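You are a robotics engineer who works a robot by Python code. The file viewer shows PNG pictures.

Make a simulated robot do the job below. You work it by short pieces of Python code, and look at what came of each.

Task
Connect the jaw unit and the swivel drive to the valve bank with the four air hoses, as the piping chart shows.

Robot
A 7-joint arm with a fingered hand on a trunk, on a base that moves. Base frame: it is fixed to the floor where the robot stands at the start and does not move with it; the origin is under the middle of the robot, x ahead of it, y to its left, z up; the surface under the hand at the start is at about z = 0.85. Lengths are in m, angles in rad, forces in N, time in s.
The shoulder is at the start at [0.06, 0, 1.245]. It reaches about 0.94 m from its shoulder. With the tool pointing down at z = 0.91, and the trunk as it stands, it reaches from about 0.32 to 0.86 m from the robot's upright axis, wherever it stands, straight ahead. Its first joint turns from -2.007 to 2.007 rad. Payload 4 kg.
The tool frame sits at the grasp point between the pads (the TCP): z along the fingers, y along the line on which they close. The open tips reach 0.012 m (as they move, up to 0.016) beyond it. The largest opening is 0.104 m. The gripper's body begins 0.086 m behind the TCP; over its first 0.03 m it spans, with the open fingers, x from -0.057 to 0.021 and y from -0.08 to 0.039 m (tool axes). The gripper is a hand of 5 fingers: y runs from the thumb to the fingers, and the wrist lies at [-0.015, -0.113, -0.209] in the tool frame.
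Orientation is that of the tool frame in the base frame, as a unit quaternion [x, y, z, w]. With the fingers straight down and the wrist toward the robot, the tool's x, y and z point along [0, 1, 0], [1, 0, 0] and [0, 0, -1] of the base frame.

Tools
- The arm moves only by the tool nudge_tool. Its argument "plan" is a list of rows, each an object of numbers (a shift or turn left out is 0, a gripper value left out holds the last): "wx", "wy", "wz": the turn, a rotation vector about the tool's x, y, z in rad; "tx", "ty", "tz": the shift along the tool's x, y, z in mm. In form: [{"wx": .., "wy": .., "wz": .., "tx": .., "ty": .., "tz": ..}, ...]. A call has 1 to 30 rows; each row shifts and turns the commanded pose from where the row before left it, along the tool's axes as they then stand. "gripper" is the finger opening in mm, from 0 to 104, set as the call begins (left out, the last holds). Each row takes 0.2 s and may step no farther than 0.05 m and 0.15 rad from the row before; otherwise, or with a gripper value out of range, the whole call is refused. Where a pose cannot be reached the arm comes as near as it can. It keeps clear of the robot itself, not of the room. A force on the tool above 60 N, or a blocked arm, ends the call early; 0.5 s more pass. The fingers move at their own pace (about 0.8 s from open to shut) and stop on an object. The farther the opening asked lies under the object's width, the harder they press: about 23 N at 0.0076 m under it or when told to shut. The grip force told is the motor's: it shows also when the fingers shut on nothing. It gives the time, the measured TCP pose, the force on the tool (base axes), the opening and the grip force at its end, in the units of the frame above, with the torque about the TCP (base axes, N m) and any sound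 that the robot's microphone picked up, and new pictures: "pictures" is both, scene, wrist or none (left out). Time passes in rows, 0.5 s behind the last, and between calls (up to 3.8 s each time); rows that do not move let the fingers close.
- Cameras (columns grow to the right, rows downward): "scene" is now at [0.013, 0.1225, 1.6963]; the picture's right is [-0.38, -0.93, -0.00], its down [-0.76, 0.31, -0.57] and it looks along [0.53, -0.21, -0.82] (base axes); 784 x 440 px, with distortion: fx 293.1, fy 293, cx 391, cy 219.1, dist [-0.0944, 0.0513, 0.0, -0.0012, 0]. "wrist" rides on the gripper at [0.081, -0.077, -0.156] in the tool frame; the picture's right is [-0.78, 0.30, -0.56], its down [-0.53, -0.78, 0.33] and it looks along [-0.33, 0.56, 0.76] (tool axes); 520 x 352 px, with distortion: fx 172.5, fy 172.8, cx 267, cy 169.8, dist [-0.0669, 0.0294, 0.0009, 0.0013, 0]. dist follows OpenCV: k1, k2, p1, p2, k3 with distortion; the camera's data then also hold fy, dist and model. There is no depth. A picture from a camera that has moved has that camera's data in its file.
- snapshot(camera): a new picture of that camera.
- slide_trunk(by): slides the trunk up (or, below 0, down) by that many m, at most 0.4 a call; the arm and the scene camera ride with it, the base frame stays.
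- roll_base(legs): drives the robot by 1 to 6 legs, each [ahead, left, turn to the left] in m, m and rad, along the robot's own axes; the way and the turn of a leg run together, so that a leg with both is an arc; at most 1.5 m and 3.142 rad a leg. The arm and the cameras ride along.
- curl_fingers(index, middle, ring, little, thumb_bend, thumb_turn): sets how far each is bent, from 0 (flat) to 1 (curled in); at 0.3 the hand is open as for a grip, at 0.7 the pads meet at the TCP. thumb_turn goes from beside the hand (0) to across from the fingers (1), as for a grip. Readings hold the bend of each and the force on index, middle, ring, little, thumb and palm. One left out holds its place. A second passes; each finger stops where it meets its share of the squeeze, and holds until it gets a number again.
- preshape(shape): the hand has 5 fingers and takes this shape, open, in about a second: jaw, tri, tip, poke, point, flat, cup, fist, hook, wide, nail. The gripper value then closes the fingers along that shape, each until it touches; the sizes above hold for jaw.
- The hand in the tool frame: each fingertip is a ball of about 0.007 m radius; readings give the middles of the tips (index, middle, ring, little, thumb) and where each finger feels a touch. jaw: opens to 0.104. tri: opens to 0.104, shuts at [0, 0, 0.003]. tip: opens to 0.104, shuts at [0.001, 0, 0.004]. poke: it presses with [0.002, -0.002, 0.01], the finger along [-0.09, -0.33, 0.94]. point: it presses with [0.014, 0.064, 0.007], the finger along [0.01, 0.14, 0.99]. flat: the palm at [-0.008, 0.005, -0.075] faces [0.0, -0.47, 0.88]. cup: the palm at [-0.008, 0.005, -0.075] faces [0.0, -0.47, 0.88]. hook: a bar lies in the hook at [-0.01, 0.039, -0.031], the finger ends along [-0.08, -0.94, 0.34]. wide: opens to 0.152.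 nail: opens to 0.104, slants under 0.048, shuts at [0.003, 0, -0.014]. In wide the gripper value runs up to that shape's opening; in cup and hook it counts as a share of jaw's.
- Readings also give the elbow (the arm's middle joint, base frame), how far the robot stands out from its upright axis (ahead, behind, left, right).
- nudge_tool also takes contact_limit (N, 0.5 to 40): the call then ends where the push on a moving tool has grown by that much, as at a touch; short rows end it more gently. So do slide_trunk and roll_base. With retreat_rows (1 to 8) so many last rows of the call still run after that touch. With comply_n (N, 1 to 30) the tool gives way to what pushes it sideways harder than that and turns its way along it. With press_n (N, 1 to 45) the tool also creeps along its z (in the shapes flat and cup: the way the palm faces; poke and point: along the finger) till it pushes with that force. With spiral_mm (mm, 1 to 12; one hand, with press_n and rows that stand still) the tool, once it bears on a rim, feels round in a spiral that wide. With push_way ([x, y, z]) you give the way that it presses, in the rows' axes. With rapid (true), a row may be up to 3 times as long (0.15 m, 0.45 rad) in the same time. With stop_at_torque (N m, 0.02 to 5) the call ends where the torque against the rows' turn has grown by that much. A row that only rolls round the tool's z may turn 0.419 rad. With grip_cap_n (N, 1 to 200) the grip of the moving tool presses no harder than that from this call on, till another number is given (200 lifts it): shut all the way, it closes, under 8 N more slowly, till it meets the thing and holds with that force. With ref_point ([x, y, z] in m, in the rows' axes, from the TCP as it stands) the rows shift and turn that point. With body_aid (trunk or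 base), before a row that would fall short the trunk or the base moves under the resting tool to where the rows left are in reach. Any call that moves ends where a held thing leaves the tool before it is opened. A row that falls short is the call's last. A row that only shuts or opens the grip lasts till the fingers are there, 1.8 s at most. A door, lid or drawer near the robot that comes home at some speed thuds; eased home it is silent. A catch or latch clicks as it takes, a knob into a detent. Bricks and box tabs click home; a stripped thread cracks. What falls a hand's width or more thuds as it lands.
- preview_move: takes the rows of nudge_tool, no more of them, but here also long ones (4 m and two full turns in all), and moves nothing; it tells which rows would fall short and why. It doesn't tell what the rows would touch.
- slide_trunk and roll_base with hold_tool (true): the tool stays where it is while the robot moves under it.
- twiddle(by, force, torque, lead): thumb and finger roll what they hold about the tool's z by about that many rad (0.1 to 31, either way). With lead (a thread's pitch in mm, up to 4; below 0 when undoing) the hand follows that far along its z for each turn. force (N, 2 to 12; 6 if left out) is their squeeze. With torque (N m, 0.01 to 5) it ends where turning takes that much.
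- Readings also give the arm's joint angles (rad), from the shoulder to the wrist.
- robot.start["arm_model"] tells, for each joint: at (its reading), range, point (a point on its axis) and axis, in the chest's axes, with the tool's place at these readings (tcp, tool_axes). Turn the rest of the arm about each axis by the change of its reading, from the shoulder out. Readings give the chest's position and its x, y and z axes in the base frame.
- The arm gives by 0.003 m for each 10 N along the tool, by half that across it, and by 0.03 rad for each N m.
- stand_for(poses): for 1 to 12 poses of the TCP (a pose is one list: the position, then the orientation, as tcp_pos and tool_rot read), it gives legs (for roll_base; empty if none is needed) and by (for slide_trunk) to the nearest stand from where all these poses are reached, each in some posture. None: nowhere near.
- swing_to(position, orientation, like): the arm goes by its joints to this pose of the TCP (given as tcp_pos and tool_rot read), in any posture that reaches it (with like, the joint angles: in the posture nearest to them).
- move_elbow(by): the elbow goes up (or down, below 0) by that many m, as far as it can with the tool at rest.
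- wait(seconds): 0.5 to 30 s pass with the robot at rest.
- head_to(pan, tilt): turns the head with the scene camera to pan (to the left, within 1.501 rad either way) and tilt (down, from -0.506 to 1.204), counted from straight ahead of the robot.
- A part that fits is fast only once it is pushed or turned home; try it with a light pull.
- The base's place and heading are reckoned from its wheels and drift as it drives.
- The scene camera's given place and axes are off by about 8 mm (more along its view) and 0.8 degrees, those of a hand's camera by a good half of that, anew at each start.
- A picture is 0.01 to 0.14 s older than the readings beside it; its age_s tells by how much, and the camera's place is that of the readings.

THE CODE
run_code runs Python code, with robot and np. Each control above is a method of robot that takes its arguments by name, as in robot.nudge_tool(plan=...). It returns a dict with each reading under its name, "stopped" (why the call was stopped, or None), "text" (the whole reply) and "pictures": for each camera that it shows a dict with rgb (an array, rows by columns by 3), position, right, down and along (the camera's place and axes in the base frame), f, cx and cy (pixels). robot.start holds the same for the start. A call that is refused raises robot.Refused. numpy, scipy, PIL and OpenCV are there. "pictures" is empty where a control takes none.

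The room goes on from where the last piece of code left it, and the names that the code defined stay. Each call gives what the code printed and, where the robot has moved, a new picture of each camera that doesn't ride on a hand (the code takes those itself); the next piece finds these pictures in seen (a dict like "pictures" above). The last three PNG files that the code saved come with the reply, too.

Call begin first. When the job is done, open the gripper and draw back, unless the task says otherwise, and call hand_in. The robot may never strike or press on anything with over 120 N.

Request:
begin()

```text
The code runs in /workdir/runs/start0.
t: 0.0
tcp_pos: [0.2625, -0.4008, 1.1662]
tool_rot: [0.707, 0.707, 0.0, 0.001]
ft_force: [0.8, 0.2, -0.3]
wrist_torque: [0.0, 0.0, 0.02]
gripper_width: 0.1034
grasp_force: 0.1
shape: jaw
bend: [0.3, 0.3, 0.3, 0.3, 0.3, 0.97]
finger forces: [0.1, 0.0, 0.0, 0.0, 0.0, 0.1]
fingertips: [[0.005, 0.0581, 0.0027], [-0.0107, 0.0594, 0.0045], [-0.0276, 0.0589, 0.0002], [-0.0425, 0.057, -0.0188], [-0.0002, -0.0591, 0.0021]]
joint angles: [1.26, 0.394, -0.122, 1.765, -2.314, -1.019, 1.307]
elbow: [0.0994, -0.1255, 1.567]
trunk travel left (down, up): [-0.825, 0.165]
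robot x, y, heading: [0.0033, 0.0017, -0.004]
stands out: [0.339, 0.276, 0.276, 0.468]
chest position: [-0.0002, -0.0004, 1.2452]
chest axes: [[1.0, 0.0, -0.0004], [0.0, 1.0, 0.0007], [0.0004, -0.0007, 1.0]]
head pan, tilt: [-0.384, 0.962]
at 0 s; pictures: scene
```

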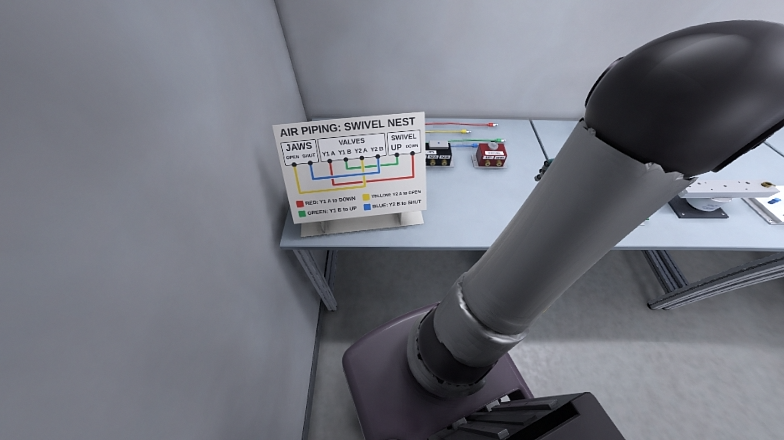

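```python
from PIL import Image
import cv2, json, time
print(robot.start.keys())
print(robot.start['arm_model'])
print({k:(v if k!='rgb' else v.shape) for k,v in robot.start['pictures']['scene'].items()})
def save(img,name,scale=1,box=None):
    im=Image.fromarray(img)
    if box: im=im.crop(box)
    if scale!=1: im=im.resize((int(im.width*scale),int(im.height*scale)),Image.LANCZOS)
    im.save(name)
s=robot.snapshot(camera='scene')
save(s['pictures']['scene']['rgb'],'a.png',4,(260,90,560,250))
w=robot.snapshot(camera='wrist')
save(w['pictures']['wrist']['rgb'],'b.png',2)
print(w['text'])
print({k:(v if k!='rgb' else v.shape) for k,v in w['pictures']['wrist'].items()})
```

```text
dict_keys(['stopped', 'text', 't', 'tcp_pos', 'tool_rot', 'ft_force', 'wrist_torque', 'gripper_width', 'grasp_force', 'shape', 'bend', 'finger forces', 'fingertips', 'joint angles', 'elbow', 'trunk travel left (down, up)', 'robot x, y, heading', 'stands out', 'chest position', 'chest axes', 'head pan, tilt', 'pictures', 'arm_model'])
{'at': [1.261, 0.39427, -0.12235, 1.764, -2.315, -1.01997, 1.30725], 'range': [[-1.95477, 1.95477], [-0.31416, 2.70526], [-2.56563, 2.56563], [0.03491, 2.6529], [-2.86234, 2.86234], [-2.00713, 2.00713], [-3.00197, 3.00197]], 'point': [[0.0596, 0.0008, -0.0999], [0.0595, 0.0008, 0.0001], [0.0718, -0.0375, 0.0971], [0.1004, -0.127, 0.3234], [0.1158, -0.2192, 0.2617], [0.1486, -0.4151, 0.1306], [0.1907, -0.4152, 0.0747]], 'axis': [[0.0004, -0.0007, -1.0], [0.9524, 0.3049, 0.0002], [0.1168, -0.3653, 0.9236], [0.9796, 0.1952, -0.0466], [0.1378, -0.8231, -0.5509], [-0.7709, 0.2601, -0.5814], [0.6019, -0.0007, -0.7985]], 'slides': [False, False, False, False, False, False, False], 'tcp': [0.2621, -0.4003, -0.0787], 'tool_axes': [[0.0001, 1.0, -0.0008], [1.0, -0.0001, 0.0002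], [0.0002, -0.0008, -1.0]]}
{'position': array([0.013 , 0.1225, 1.6963]), 'right': array([-3.75e-01, -9.27e-01, -5.00e-04]), 'down': array([-0.7607,  0.308 , -0.5714]), 'along': array([ 0.5298, -0.2139, -0.8207]), 'f': 293.1, 'cx': 391.0, 'cy': 219.1, 'fy': 293.0, 'dist': array([-0.0944,  0.0513,  0.    , -0.0012,  0.    ]), 'model': 'radial', 'age_s': 0.049, 'rgb': (440, 784, 3)}
taken
{'position': array([ 0.1853, -0.3207,  1.3214]), 'right': array([ 0.2971, -0.7757,  0.5567]), 'down': array([-0.777 , -0.5354, -0.3312]), 'along': array([ 0.555 , -0.3342, -0.7619]), 'f': 172.5, 'cx': 267.0, 'cy': 169.8, 'fy': 172.8, 'dist': array([-0.0669,  0.0294,  0.0009,  0.0013,  0.    ]), 'model': 'radial', 'age_s': 0.051, 'rgb': (352, 520, 3)}
at 0 s; pictures: a.png, b.png
```

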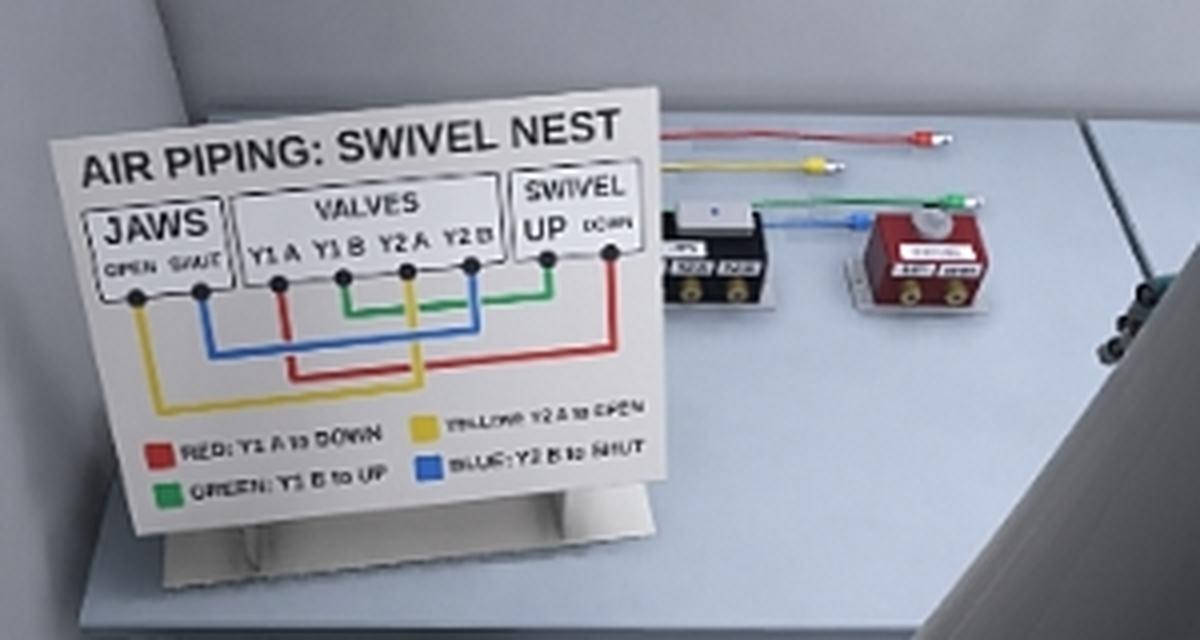

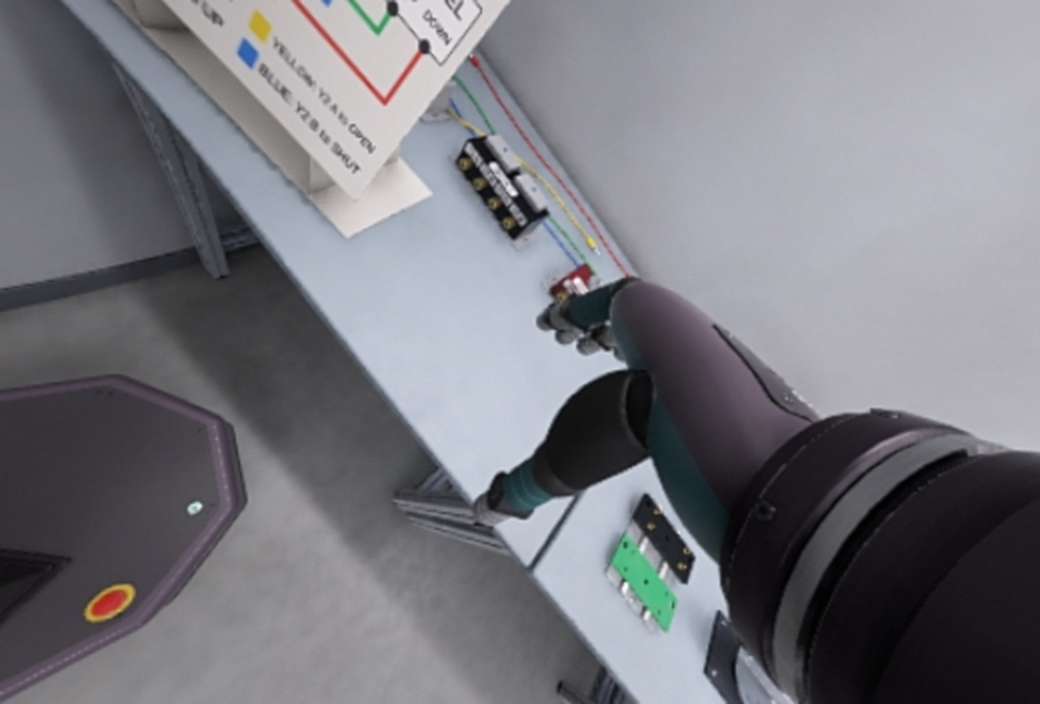

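```python
from scipy.spatial.transform import Rotation as Rot
np.set_printoptions(precision=4,suppress=True,linewidth=160)
def K(p): return np.array([[p['f'],0,p['cx']],[0,p.get('fy',p['f']),p['cy']],[0,0,1.]])
def Rc(p):
    R=np.stack([p['right'],p['down'],p['along']],1).astype(float)
    u,s_,vt=np.linalg.svd(R); return u@vt
def ray(p,uv):
    n=cv2.undistortPointsIter(np.array([[uv]],float),K(p),np.array(p['dist'],float),None,None,(3,100,1e-9))[0,0]
    d=Rc(p)@np.array([n[0],n[1],1.]); return np.array(p['position'],float),d/np.linalg.norm(d)
def onz(p,uv,z=0.85):
    o,d=ray(p,uv); return o+d*(z-o[2])/d[2]
def proj(p,X):
    X=np.atleast_2d(np.array(X,float)); c=(X-p['position'])@Rc(p)
    return cv2.projectPoints(c,np.zeros(3),np.zeros(3),K(p),np.array(p['dist'],float))[0][:,0]
def tri(obs):
    A=np.zeros((3,3));b=np.zeros(3)
    for p,uv in obs:
        o,d=ray(p,uv);M=np.eye(3)-np.outer(d,d);A+=M;b+=M@o
    X=np.linalg.solve(A,b); return X,[proj(p,X)[0]-uv for p,uv in obs]
p=s['pictures']['scene']; p0=p; w0=w['pictures']['wrist']
for n,uv in dict(fl=(280,247),fr=(490,249),bl=(312,118),br=(530,120),chartfl=(301,237),chartfr=(424,223),swl=(474,168),swr=(507,168),valve_r=(453,167),redend=(497,125),yel=(470,131),green=(505,140)).items():
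    print(n,onz(p,uv))
for n,uv in dict(chartfr=(174,118),chartbr=(215,97),valver=(259,122),front=(266,284)).items():
    print(n,onz(w0,uv))
```

```text
fl [0.5931 0.2879 0.85  ]
fr [ 0.3237 -0.3576  0.85  ]
bl [1.24   0.0294 0.85  ]
br [ 0.8449 -0.9307  0.85  ]
chartfl [0.6054 0.2134 0.85  ]
chartfr [ 0.5007 -0.1986  0.85  ]
swl [ 0.6671 -0.5047  0.85  ]
swr [ 0.6173 -0.6328  0.85  ]
valve_r [ 0.7035 -0.4273  0.85  ]
redend [ 0.869  -0.7561  0.85  ]
yel [ 0.8763 -0.6131  0.85  ]
green [ 0.7662 -0.7284  0.85  ]
chartfr [ 0.492  -0.1943  0.85  ]
chartbr [ 0.6605 -0.2408  0.85  ]
valver [ 0.6985 -0.4216  0.85  ]
front [ 0.1985 -0.65    0.85  ]
at 0 s; pictures: none, as the robot has not moved
```

```python
r=robot.slide_trunk(by=0.16); print(r['text'])
r=robot.head_to(pan=-0.384,tilt=0.75); save(r['pictures']['scene']['rgb'],'a.png',2); p1=r['pictures']['scene']
r=robot.head_to(pan=-1.3,tilt=0.9); save(r['pictures']['scene']['rgb'],'b.png',1.5)
r=robot.head_to(pan=1.2,tilt=0.9); save(r['pictures']['scene']['rgb'],'c.png',1.5)
r=robot.head_to(pan=-0.384,tilt=0.9)
```

```text
t: 2.5
tcp_pos: [0.2623, -0.4023, 1.3242]
tool_rot: [0.707, 0.707, 0.0, -0.001]
ft_force: [0.3, -0.4, -0.8]
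wrist_torque: [0.01, 0.01, -0.01]
gripper_width: 0.1034
grasp_force: 0.1
shape: jaw
bend: [0.3, 0.3, 0.3, 0.3, 0.3, 0.97]
finger forces: [0.0, 0.1, 0.0, 0.0, 0.0, 0.0]
fingertips: [[0.005, 0.0581, 0.0027], [-0.0107, 0.0594, 0.0045], [-0.0276, 0.0589, 0.0002], [-0.0425, 0.057, -0.0188], [-0.0002, -0.0591, 0.0021]]
joint angles: [1.262, 0.396, -0.12, 1.765, -2.314, -1.019, 1.306]
elbow: [0.1022, -0.1262, 1.7287]
trunk travel left (down, up): [-0.985, 0.005]
robot x, y, heading: [0.0033, 0.0017, -0.004]
stands out: [0.339, 0.276, 0.276, 0.469]
chest position: [0.0009, -0.0018, 1.4051]
chest axes: [[1.0, 0.0, -0.0004], [0.0, 1.0, 0.0007], [0.0004, -0.0007, 1.0]]
head pan, tilt: [-0.384, 0.962]
at 10 s; pictures: scene, a.png, b.png, c.png
```

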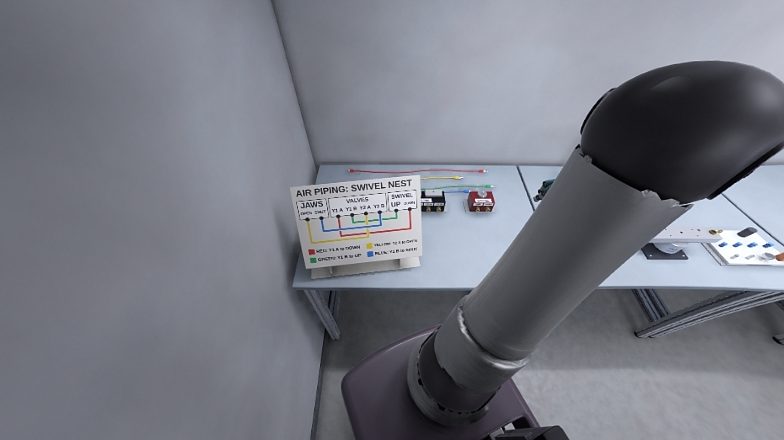

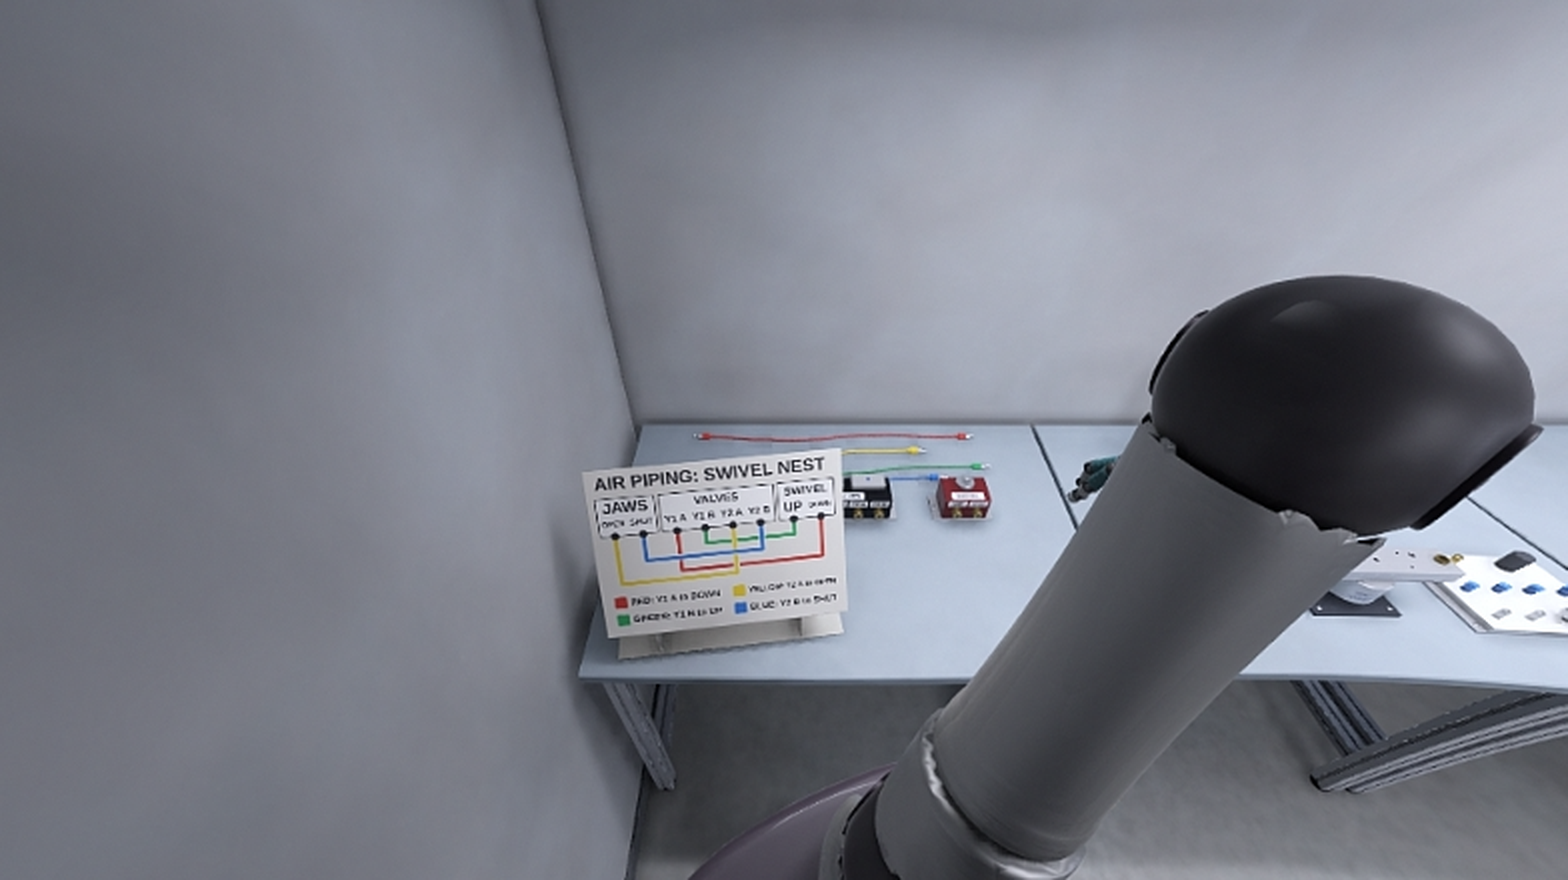

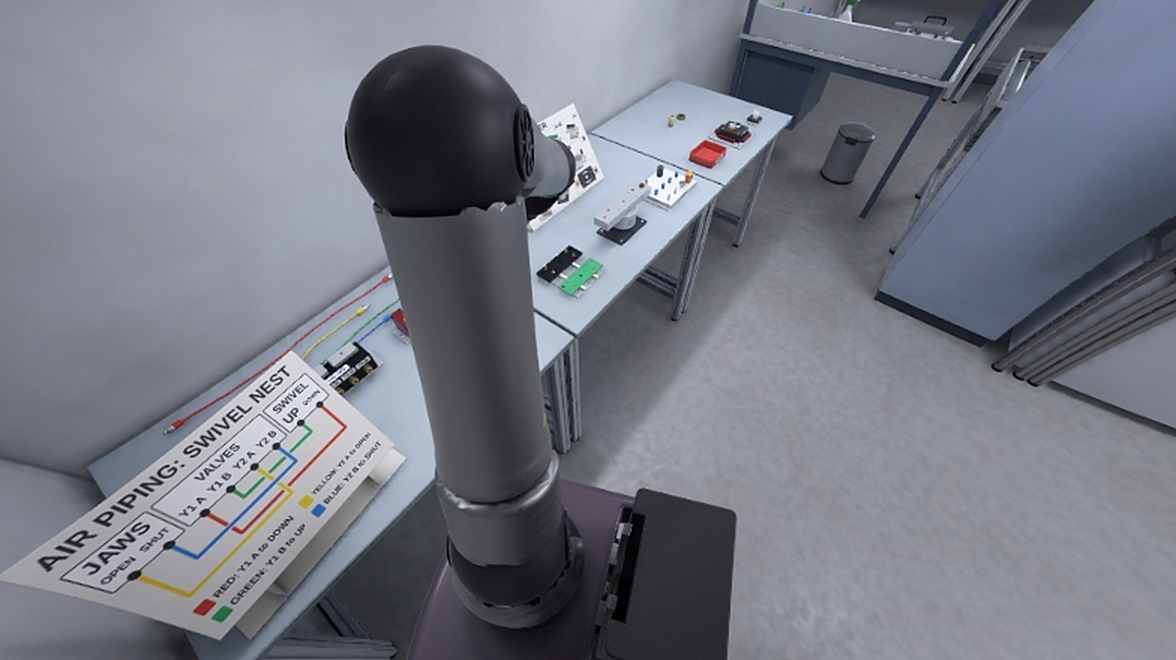

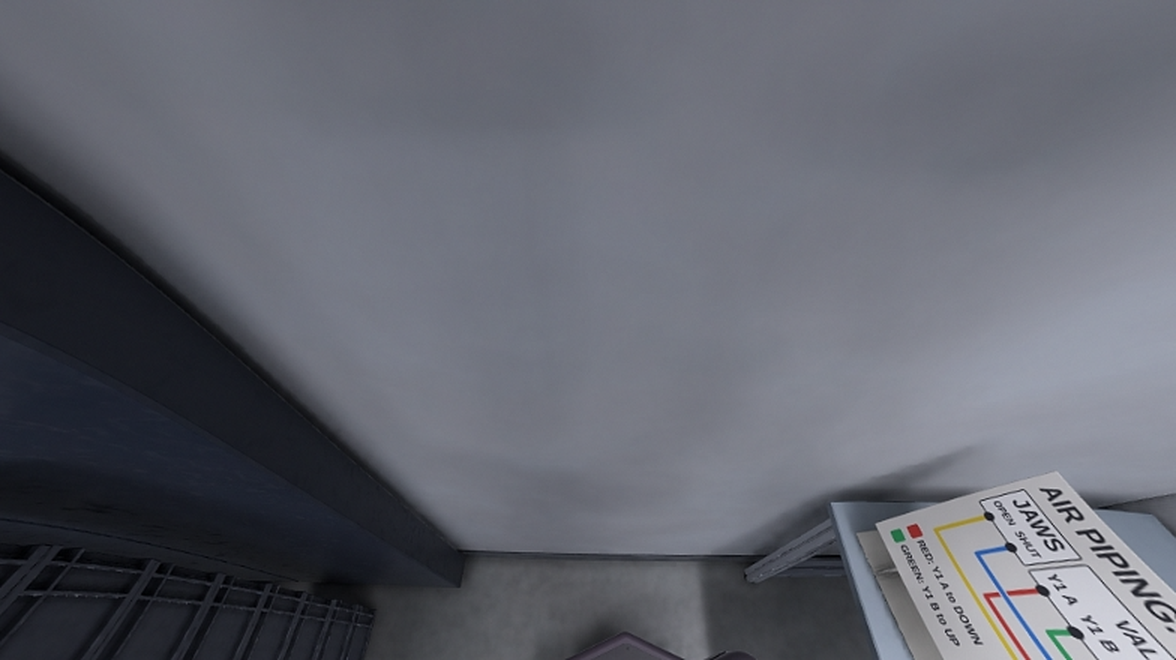

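```python
TH=-0.392
RT=Rot.from_euler('z',TH).as_matrix()   # table frame -> base
def T(X): return np.asarray(X)@RT
def B(X): return RT@np.asarray(X,float)
for n,uv in dict(fl=(580,676),fr=(960,683),bl=(640,425),br=(1030,425),redl=(695,436),redr=(973,436)).items():
    print(n,T(onz(p1,np.array(uv)/2)))
for n,a,b in [('TL',(260+50/4,90+141/4),(583/2,471/2)),('TR',(260+659/4,90+87/4),(840/2,448/2)),('BL',(260+138/4,90+535/4),(609/2,638/2)),('BR',(260+667/4,90+478/4),(847/2,610/2))]:
    X,e=tri([(p0,a),(p1,b)]); print(n,T(X),e)
X,e=tri([(p0,(260+667/4,90+478/4)),(p1,(847/2,610/2)),(w0,(355/2,203/2))]);print(T(X),e)
for sh in ['tip','tri','nail','jaw']:
    r=robot.preshape(shape=sh); print(sh,r['bend'],r['fingertips'],r['gripper_width'])
    if sh in('tip','nail'):
        save(robot.snapshot(camera='wrist')['pictures']['wrist']['rgb'],sh+'.png',2)
```

```text
fl [0.4422 0.4886 0.85  ]
fr [ 0.4343 -0.1986  0.85  ]
bl [1.1272 0.5025 0.85  ]
br [ 1.1352 -0.5362  0.85  ]
redl [1.0854 0.3515 0.85  ]
redr [ 1.0906 -0.3702  0.85  ]
TL [0.6235 0.4459 1.1986] [array([ 0.7245, -0.2066]), array([-0.6179,  0.1901])]
TR [0.6775 0.0283 1.202 ] [array([0.2115, 0.0142]), array([-0.1793, -0.0131])]
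BL [0.4642 0.4192 0.9521] [array([ 0.3473, -0.1418]), array([-0.3171,  0.1382])]
BR [0.5337 0.0063 0.9353] [array([0.2004, 0.026 ]), array([-0.1806, -0.025 ])]
[0.5299 0.0061 0.9346] [array([0.297 , 1.0963]), array([-0.0841,  1.0097]), array([ 2.1954, -1.8007])]
tip [0.31, 0.92, 0.93, 0.93, 0.3, 0.97] [[0.0009, 0.0578, 0.003], [-0.0093, -0.0045, -0.0459], [-0.025, -0.0072, -0.0535], [-0.0373, -0.0091, -0.0572], [-0.0002, -0.0591, 0.0021]] 0.1032
tri [0.31, 0.35, 0.95, 0.96, 0.3, 0.97] [[0.0094, 0.0588, 0.0032], [-0.0086, 0.0527, 0.0045], [-0.0253, -0.0072, -0.0555], [-0.0365, -0.0089, -0.0624], [-0.0001, -0.0601, 0.0012]] 0.0979
nail [0.3, 0.9, 0.95, 0.96, 0.3, 0.97] [[0.0, 0.0582, 0.0023], [-0.0088, -0.0025, -0.0422], [-0.0253, -0.0072, -0.0555], [-0.0365, -0.0089, -0.0624], [0.0001, -0.0594, 0.002]] 0.1039
jaw [0.31, 0.33, 0.35, 0.41, 0.3, 0.97] [[0.0066, 0.0572, 0.0034], [-0.0105, 0.0557, 0.0042], [-0.0269, 0.0534, 0.0021], [-0.044, 0.0481, -0.0134], [0.0001, -0.0594, 0.002]] 0.1015
at 14 s; pictures: scene, tip.png, nail.png
```

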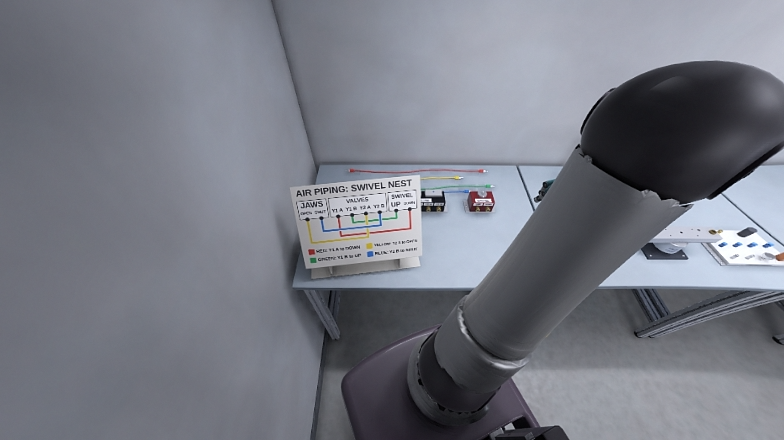

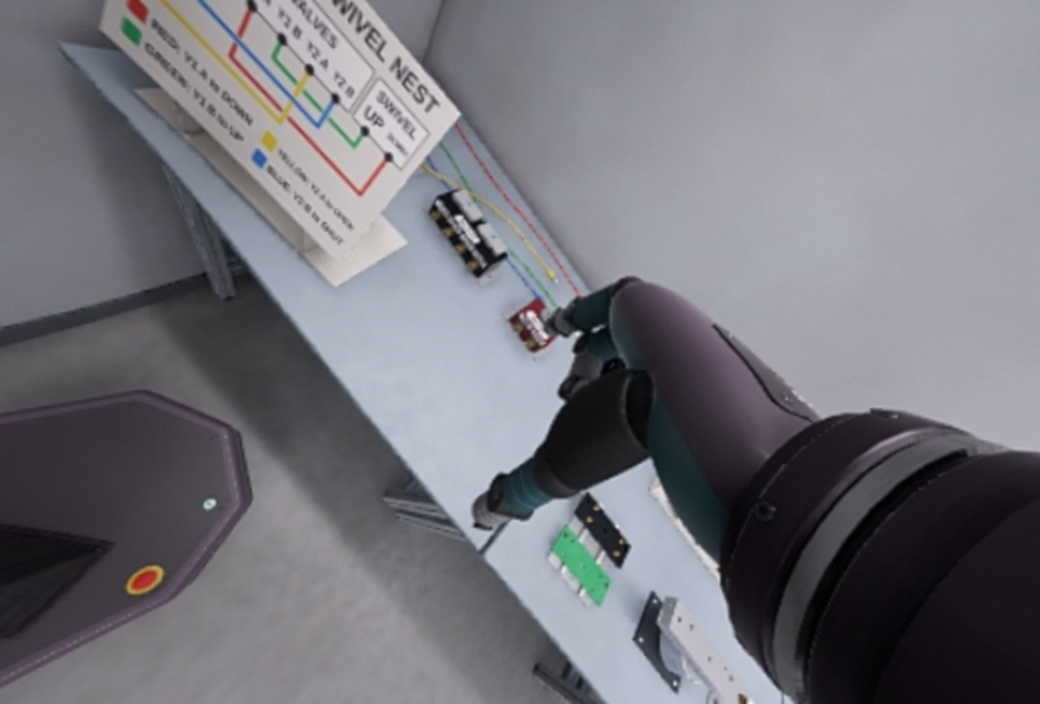

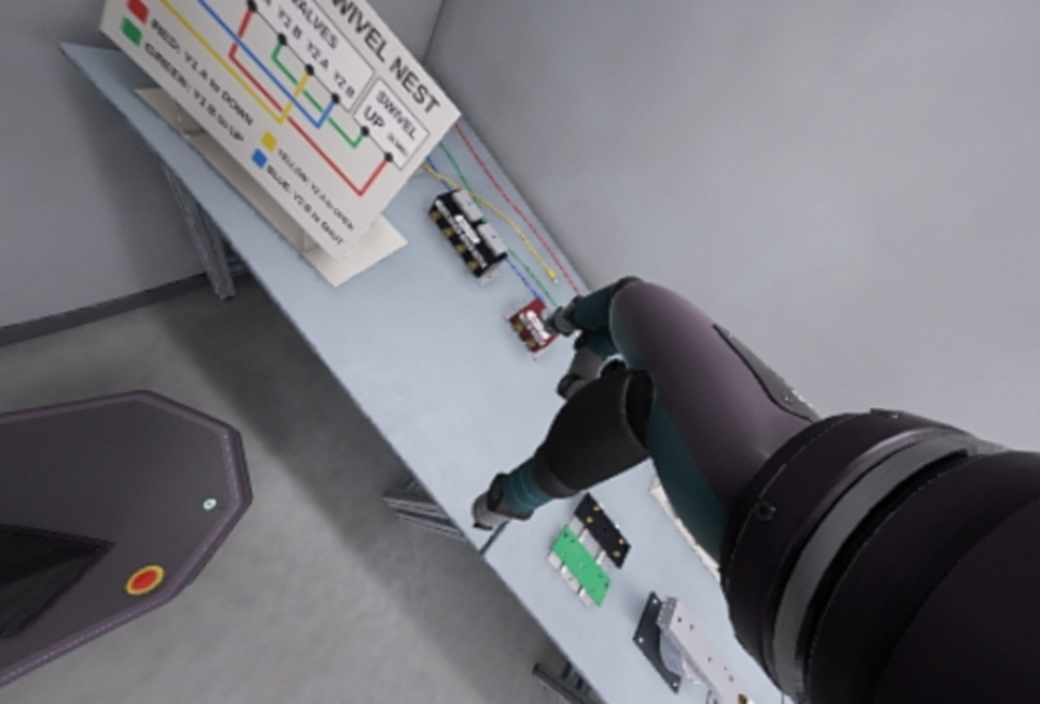

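```python
ST={}
def upd(r):
    if 'tcp_pos' in r: ST['r']=r
    return r
def pose():
    r=ST['r']; return T(r['tcp_pos']), RT.T@Rot.from_quat(r['tool_rot']).as_matrix()
def brief(r=None):
    r=r or ST['r']; P=T(r['tcp_pos']); R=RT.T@Rot.from_quat(r['tool_rot']).as_matrix()
    print('t',r['t'],'P',P,'x',R[:,0].round(2),'z',R[:,2].round(2),'F',T(r['ft_force']).round(1),'w',r['gripper_width'],'g',r['grasp_force'],'stop',r['stopped'])
    print('   q',r['joint angles'],'elbow',T(r['elbow']).round(3),'ff',r['finger forces'], {k:r[k] for k in r if k not in KN})
KN=set(robot.start.keys())
def rows_between(P0,R0,P1,R1,step=0.03,astep=0.1,n=None):
    rv=Rot.from_matrix(R0.T@R1).as_rotvec()
    if n is None: n=max(1,int(np.ceil(max(np.linalg.norm(P1-P0)/step,np.linalg.norm(rv)/astep))))
    rows=[];R=R0.copy()
    for i in range(n):
        d=R.T@(P1-P0)/n*1000; a=rv/n
        rows.append(dict(tx=float(d[0]),ty=float(d[1]),tz=float(d[2]),wx=float(a[0]),wy=float(a[1]),wz=float(a[2])))
        R=R@Rot.from_rotvec(a).as_matrix()
    return rows
def goto(P=None,R=None,step=0.03,astep=0.1,quiet=False,check=True,**kw):
    P0,R0=pose(); P=P0 if P is None else np.array(P,float); R=R0 if R is None else R
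    rows=rows_between(P0,R0,P,R,step,astep)
    for i in range(0,len(rows),30):
        r=upd(robot.nudge_tool(plan=rows[i:i+30],**kw))
        if r['stopped']: break
    if not quiet or r['stopped']: brief(r)
    return r
def snap(cam='wrist',name=None,scale=2,box=None):
    p=robot.snapshot(camera=cam)['pictures'][cam]
    p['P'],p['R']=pose(); p['r']=ST['r']
    if name: save(p['rgb'],name,scale,box)
    return p
def RD(yaw):
    # tool z down, tool x pointing at yaw (deg) from table's +u toward +v
    a=np.radians(yaw); x=np.array([np.cos(a),np.sin(a),0]); z=np.array([0,0,-1.]); return np.stack([x,np.cross(z,x),z],1)
r=upd(robot.preshape(shape='tip'))
r=upd(robot.roll_base(legs=[[0,0,-0.388],[0.1,0,0]])); print(r['text'])
brief()
print(robot.preview_move(plan=rows_between(*pose(),np.array([0.6,-0.1,1.34]),RD(90),n=3))['text'])
```

```text
t: 17.3
tcp_pos: [0.1838, -0.5108, 1.3251]
tool_rot: [0.831, 0.557, 0.0, -0.001]
ft_force: [0.6, -0.4, -0.1]
wrist_torque: [-0.01, -0.05, -0.01]
gripper_width: 0.1041
grasp_force: 0.0
shape: tip
bend: [0.3, 0.93, 0.95, 0.96, 0.3, 0.97]
finger forces: [0.0, 0.0, 0.0, 0.1, 0.0, 0.1]
fingertips: [[0.0007, 0.0577, 0.0015], [-0.009, -0.0046, -0.0469], [-0.0254, -0.008, -0.055], [-0.037, -0.0081, -0.0617], [0.0002, -0.0602, 0.0021]]
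joint angles: [1.262, 0.396, -0.12, 1.763, -2.316, -1.019, 1.307]
elbow: [0.137, -0.1932, 1.7263]
trunk travel left (down, up): [-0.985, 0.005]
robot x, y, heading: [0.0891, -0.0363, -0.388]
stands out: [0.331, 0.276, 0.276, 0.469]
chest position: [0.0923, -0.0396, 1.4052]
chest axes: [[0.925, -0.38, -0.0009], [0.38, 0.925, 0.0007], [0.0006, -0.001, 1.0]]
head pan, tilt: [-0.386, 0.901]
t 17.3 P [ 0.365  -0.4018  1.3251] x [-0.  1.  0.] z [-0.  0. -1.] F [ 0.7 -0.1 -0.1] w 0.1041 g 0.0 stop None
   q [1.262, 0.396, -0.12, 1.763, -2.316, -1.019, 1.307] elbow [ 0.2   -0.126  1.726] ff [0.0, 0.0, 0.0, 0.1, 0.0, 0.1] {}
every row is in reach
fingertips at the last pose, as now bent (base frame): [[0.569, -0.341, 1.339], [0.508, -0.326, 1.388], [0.498, -0.34, 1.396], [0.494, -0.351, 1.403], [0.46, -0.297, 1.339]]
at 17 s; pictures: scene
```

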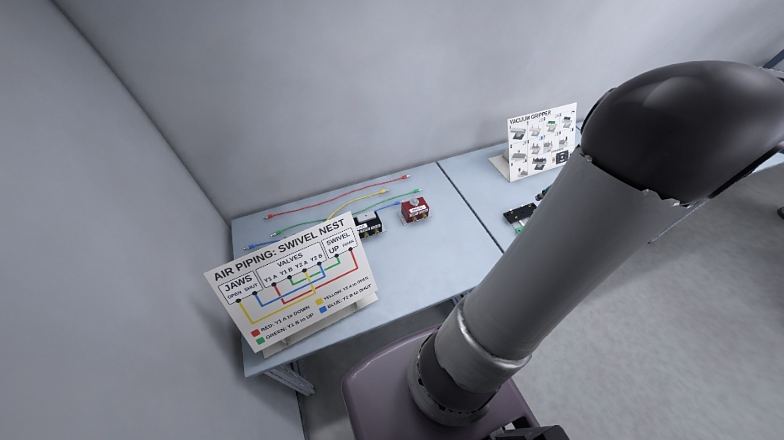

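```python
r=upd(robot.head_to(pan=0,tilt=0.95)); p2=r['pictures']['scene']; save(p2['rgb'],'c.png',3,(200,100,600,340))
goto([0.65,-0.2,1.33],RD(90)); 
goto([0.82,0.0,1.30],RD(90)); w1=snap('wrist','a.png')
goto([0.88,0.2,1.30],RD(90)); w2=snap('wrist','b.png')
```

```text
t 22.1 P [ 0.6488 -0.2001  1.3301] x [-0.  1. -0.] z [-0. -0. -1.] F [-0.4 -0.7  0.3] w 0.1041 g 0.1 stop None
   q [0.536, 0.403, 0.014, 1.733, -2.501, -0.518, 2.131] elbow [ 0.28  -0.071  1.728] ff [0.0, 0.0, 0.0, 0.0, 0.0, 0.0] {"joints allow a turn about the tool's z of": [0.524, -2.269]}
t 25.0 P [ 0.8216 -0.0013  1.3015] x [-0.  1. -0.] z [-0. -0. -1.] F [-0.3 -0.4 -0.1] w 0.1041 g 0.1 stop None
   q [-0.318, 0.794, -0.585, 1.314, -2.354, -0.565, 2.604] elbow [0.398 0.081 1.65 ] ff [0.1, 0.0, 0.0, 0.0, 0.1, 0.1] {"joints allow a turn about the tool's z of": [0.349, -1.571]}
t 27.1 P [0.8807 0.2009 1.3015] x [ 0.01  1.   -0.  ] z [ 0. -0. -1.] F [ 0.8 -0.4 -0.6] w 0.1041 g 0.1 stop None
   q [-0.721, 1.337, -1.459, 0.845, -1.74, -0.995, 3.009] elbow [0.416 0.224 1.487] ff [0.0, 0.1, 0.1, 0.0, 0.0, 0.0] {"joints allow a turn about the tool's z of": [0.0, -1.047]}
at 27 s; pictures: scene, c.png, a.png, b.png
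```

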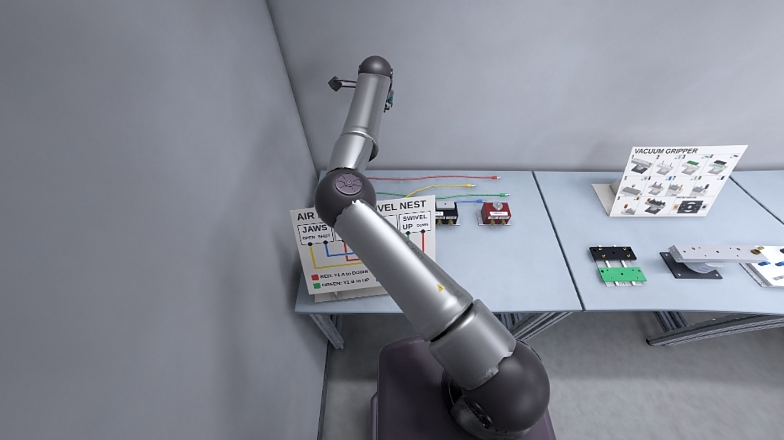

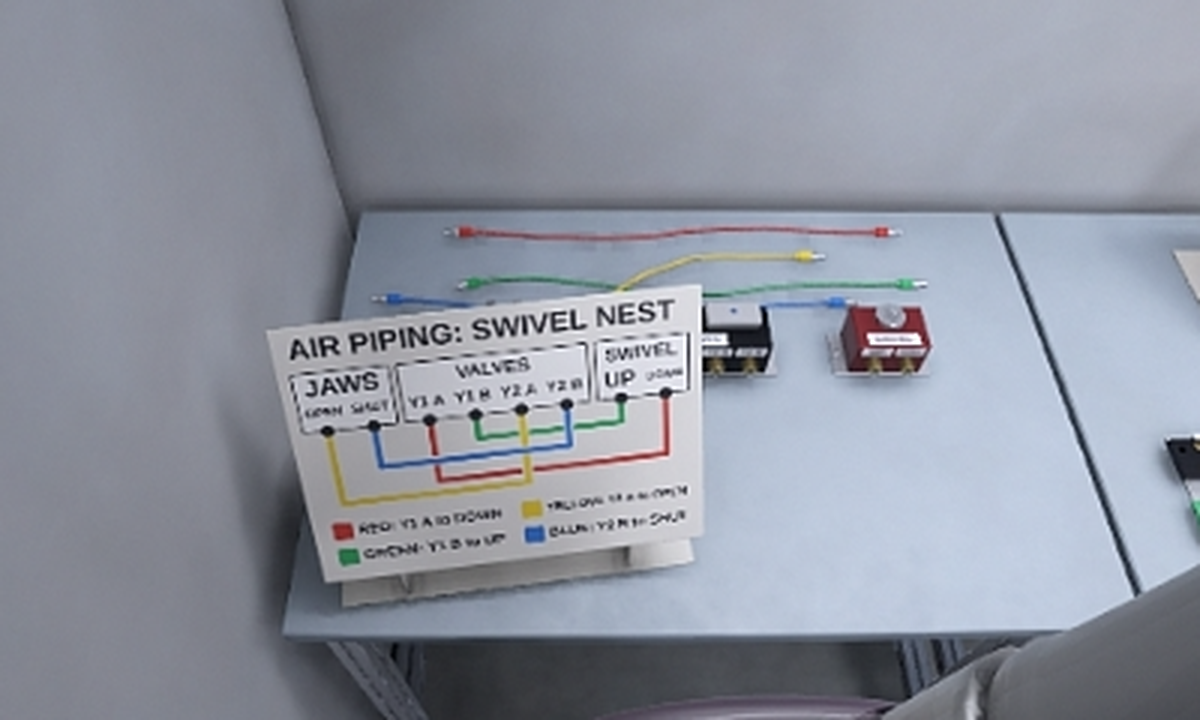

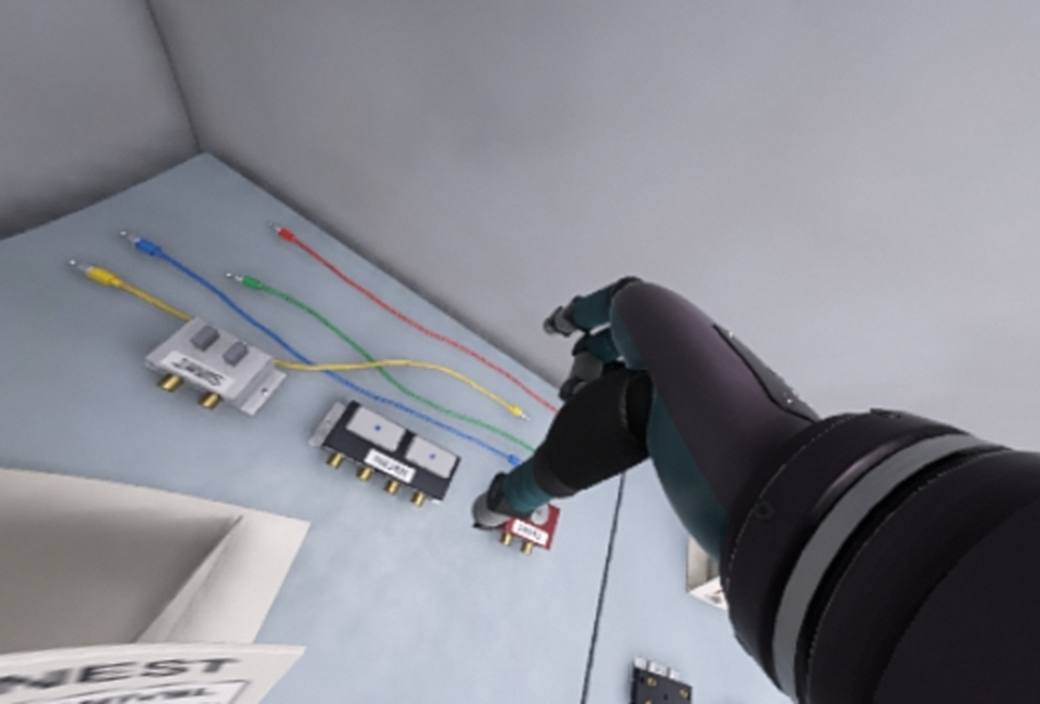

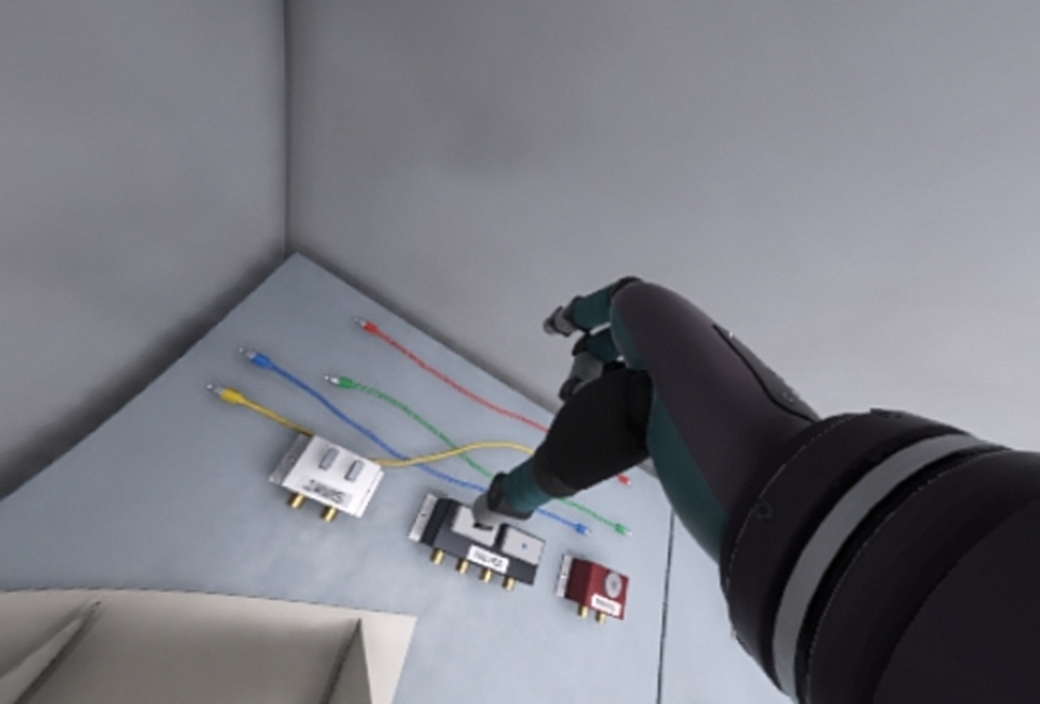

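```python
def t2(n,a,b):
    X,e=tri([(w1,np.array(a)/2-.25),(w2,np.array(b)/2-.25)]); print(n,T(X),np.round(e,1).ravel())
t2('jaw1',(166,387),(294,504)); t2('jaw2',(207,405),(328,517))
t2('v1',(334,465),(435,562));t2('v2',(364,478),(461,571));t2('v3',(391,491),(484,580));t2('v4',(417,503),(508,588))
t2('s1',(505,543),(582,615));t2('s2',(526,553),(601,621))
t2('yl',(100,275),(231,397));t2('bl',(148,247),(259,360));t2('gl',(252,282),(346,382));t2('rl',(286,234),(369,327))
t2('chartfoot',(309,521),(416,617)); t2('corner',(206,152),(297,253))
t2('jawtopFL',(147,358),(285,476));t2('jawtopFR',(229,399),(361,512))
for n,uv in dict(rl=(465,232),rr=(881,232),yr=(804,256),gl=(473,283),gr=(906,284),bl=(394,299),br=(836,302)).items():
    print(n,T(onz(p2,np.array(uv)/3+[200,100],0.858)))
print(T(onz(w2,(0,295))),T(onz(w1,(152,325),1.2)))
save(w1['rgb'],'a.png',6,(20,100,180,220))
save(w1['rgb'],'b.png',6,(140,170,300,290))
```

```text
jaw1 [0.7878 0.2664 0.8761] [-0.5  0.3  0.3 -0.3]
jaw2 [0.7875 0.2203 0.8759] [-0.4  0.2  0.3 -0.3]
v1 [0.7827 0.0486 0.8716] [-0.8  0.7  0.6 -0.8]
v2 [0.7831 0.0027 0.8725] [-0.7  0.7  0.6 -0.8]
v3 [ 0.7818 -0.0422  0.8708] [-0.7  0.7  0.5 -0.8]
v4 [ 0.7815 -0.0857  0.8771] [-0.4  0.5  0.3 -0.5]
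s1 [ 0.7783 -0.2591  0.871 ] [-0.3  0.4  0.2 -0.4]
s2 [ 0.7775 -0.3048  0.8736] [-0.  0.  0. -0.]
yl [0.8747 0.4088 0.8609] [-0.8  0.3  0.6 -0.4]
bl [0.9374 0.4163 0.8459] [-1.   0.4  0.7 -0.5]
gl [0.9669 0.2984 0.8482] [-0.5  0.3  0.4 -0.3]
rl [1.0712 0.3187 0.8448] [-0.5  0.3  0.5 -0.4]
chartfoot [0.7095 0.0363 0.8492] [-0.6  0.6  0.5 -0.7]
corner [1.1193 0.483  0.8465] [-0.6  0.3  0.5 -0.3]
jawtopFL [0.8097 0.2956 0.8931] [ 1.2 -0.6 -0.8  0.8]
jawtopFR [0.8026 0.194  0.9276] [ 1.4 -1.  -1.   1.2]
rl [1.0757 0.3218 0.858 ]
rr [ 1.0787 -0.334   0.858 ]
yr [ 1.0266 -0.2022  0.858 ]
gl [0.9711 0.3021 0.858 ]
gr [ 0.9712 -0.3499  0.858 ]
bl [0.9405 0.4167 0.858 ]
br [ 0.9356 -0.2359  0.858 ]
[0.6629 0.4337 0.85  ] [0.6763 0.0291 1.2   ]
at 27 s; pictures: a.png, b.png
```

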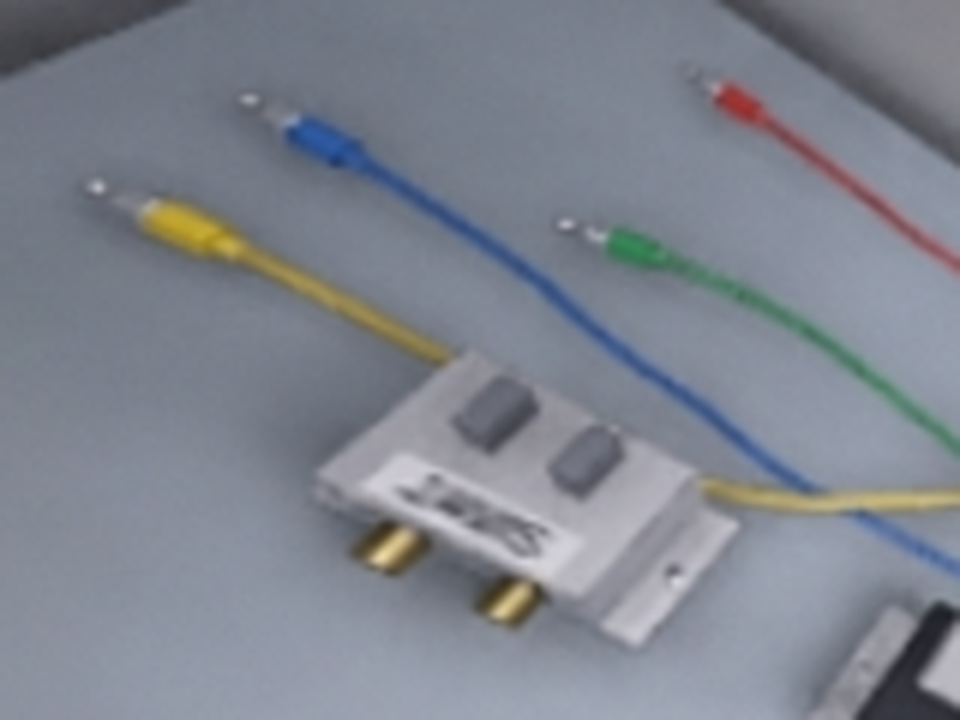

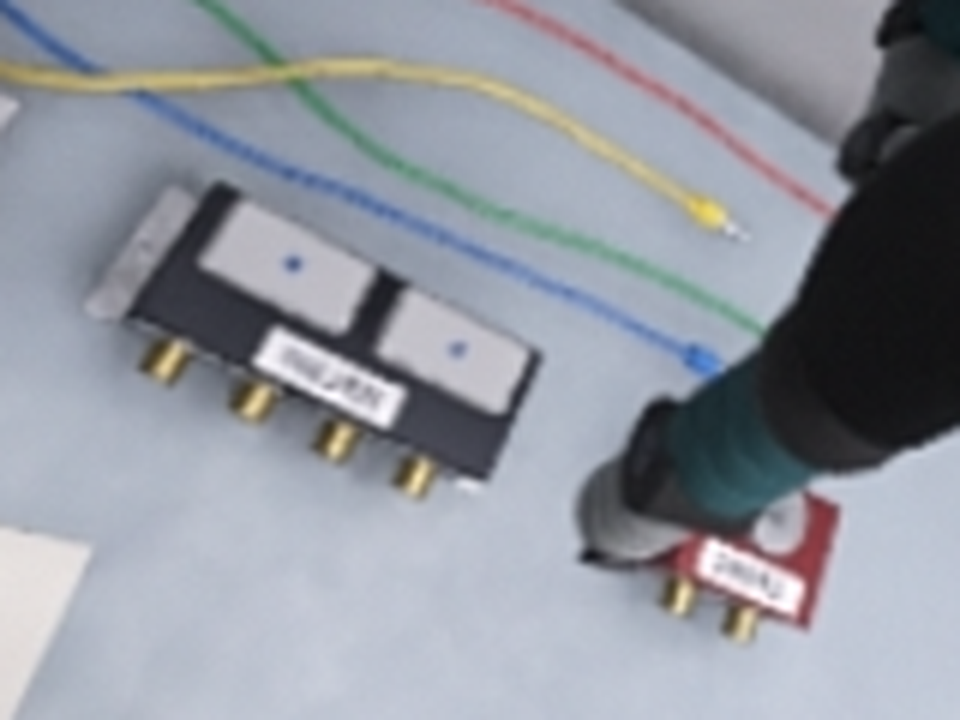

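```python
AM=robot.start['arm_model']
q0=np.array(AM['at']);JP=np.array(AM['point']);JA=np.array(AM['axis']);JA/=np.linalg.norm(JA,axis=1)[:,None]
QR=np.array(AM['range']); tcp0=np.array(AM['tcp']); TA=np.array(AM['tool_axes']).T
u_,_,vt=np.linalg.svd(TA);TA=u_@vt
def rotm(a,t):
    Kx=np.array([[0,-a[2],a[1]],[a[2],0,-a[0]],[-a[1],a[0],0]]);return np.eye(3)+np.sin(t)*Kx+(1-np.cos(t))*Kx@Kx
def fk(q,ch=None):
    R=np.eye(3);t=np.zeros(3)
    if ch is not None: t,R=ch[0].copy(),ch[1].copy()
    pts=[];axs=[]
    for i in range(7):
        pts.append(R@JP[i]+t);axs.append(R@JA[i])
        Ri=rotm(JA[i],q[i]-q0[i]); t=t+R@(JP[i]-Ri@JP[i]); R=R@Ri
    return R@tcp0+t,R@TA,np.array(pts),np.array(axs)
def chest(r=None):
    r=r or ST['r']; return T(r['chest position']),RT.T@np.array(r['chest axes']).T
for p in (w1,w2):
    P,R,pts,_=fk(p['r']['joint angles'],chest(p['r'])); print(P,p['P'],Rot.from_matrix(R.T@p['R']).as_rotvec()); print(pts)
print(np.linalg.norm(np.diff(pts,axis=0),axis=1), (pts[5:]-P)@R)
goto([0.82,0.0,1.30],RD(90))
goto([0.65,-0.25,1.30],RD(30))
goto([0.62,-0.35,1.20],RD(-30)); w3=snap('wrist','a.png')
```

```text
[0.8202 0.0003 1.3021] [ 0.8216 -0.0013  1.3015] [ 0.0007 -0.0013 -0.0004]
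[[ 0.1627  0.0016  1.3058]
 [ 0.1629  0.0016  1.4058]
 [ 0.234   0.0254  1.4793]
 [ 0.4002  0.0806  1.6507]
 [ 0.4983  0.0501  1.6061]
 [ 0.7068 -0.0148  1.5114]
 [ 0.7489 -0.0148  1.4555]]
[0.8791 0.2022 1.3025] [0.8807 0.2009 1.3015] [ 0.0004  0.0006 -0.0014]
[[0.162  0.0038 1.3062]
 [0.1623 0.004  1.4062]
 [0.2389 0.0717 1.4302]
 [0.4176 0.2296 1.4863]
 [0.5286 0.2165 1.4943]
 [0.7643 0.1887 1.5112]
 [0.8068 0.1882 1.4556]]
[0.1   0.105 0.245 0.112 0.238 0.07 ] [[-0.015  -0.1135 -0.2093]
 [-0.015  -0.0714 -0.1534]]
t 29.0 P [ 0.8212 -0.0003  1.299 ] x [-0.    1.    0.01] z [ 0.    0.01 -1.  ] F [ 0.2 -0.1 -0.5] w 0.1041 g 0.0 stop None
   q [-0.62, 1.178, -1.363, 1.318, -1.553, -0.99, 2.353] elbow [0.422 0.189 1.541] ff [0.0, 0.0, 0.0, 0.0, 0.2, 0.1] {"joints allow a turn about the tool's z of": [0.349, -1.571]}
t 31.6 P [ 0.6469 -0.2497  1.2999] x [ 0.86  0.5  -0.01] z [-0.   -0.01 -1.  ] F [ 0.4 -0.1  0.2] w 0.1041 g 0.0 stop None
   q [-0.524, 1.251, -1.6, 1.721, -1.778, -0.909, 2.95] elbow [0.448 0.169 1.516] ff [0.1, 0.1, 0.1, 0.1, 0.0, 0.1] {"joints allow a turn about the tool's z of": [0.0, -3.142]}
t 32.4 P [ 0.6459 -0.2551  1.2942] x [ 0.9   0.44 -0.  ] z [-0.   -0.01 -1.  ] F [-1.1  0.5  0.1] w 0.1041 g 0.0 stop None
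   q [-0.49, 1.48, -1.772, 1.71, -1.607, -1.11, 3.004] elbow [0.466 0.164 1.437] ff [0.1, 0.0, 0.0, 0.0, 0.0, 0.0] {'out of reach, approached as far as the arm can': 'row 1 (row 1: joint 7 at its end (1 is at the shoulder); short by 0.004 m and 0.035 rad)', "joints allow a turn about the tool's z of": [0.0, -3.316]}
at 32 s; pictures: scene, a.png
```

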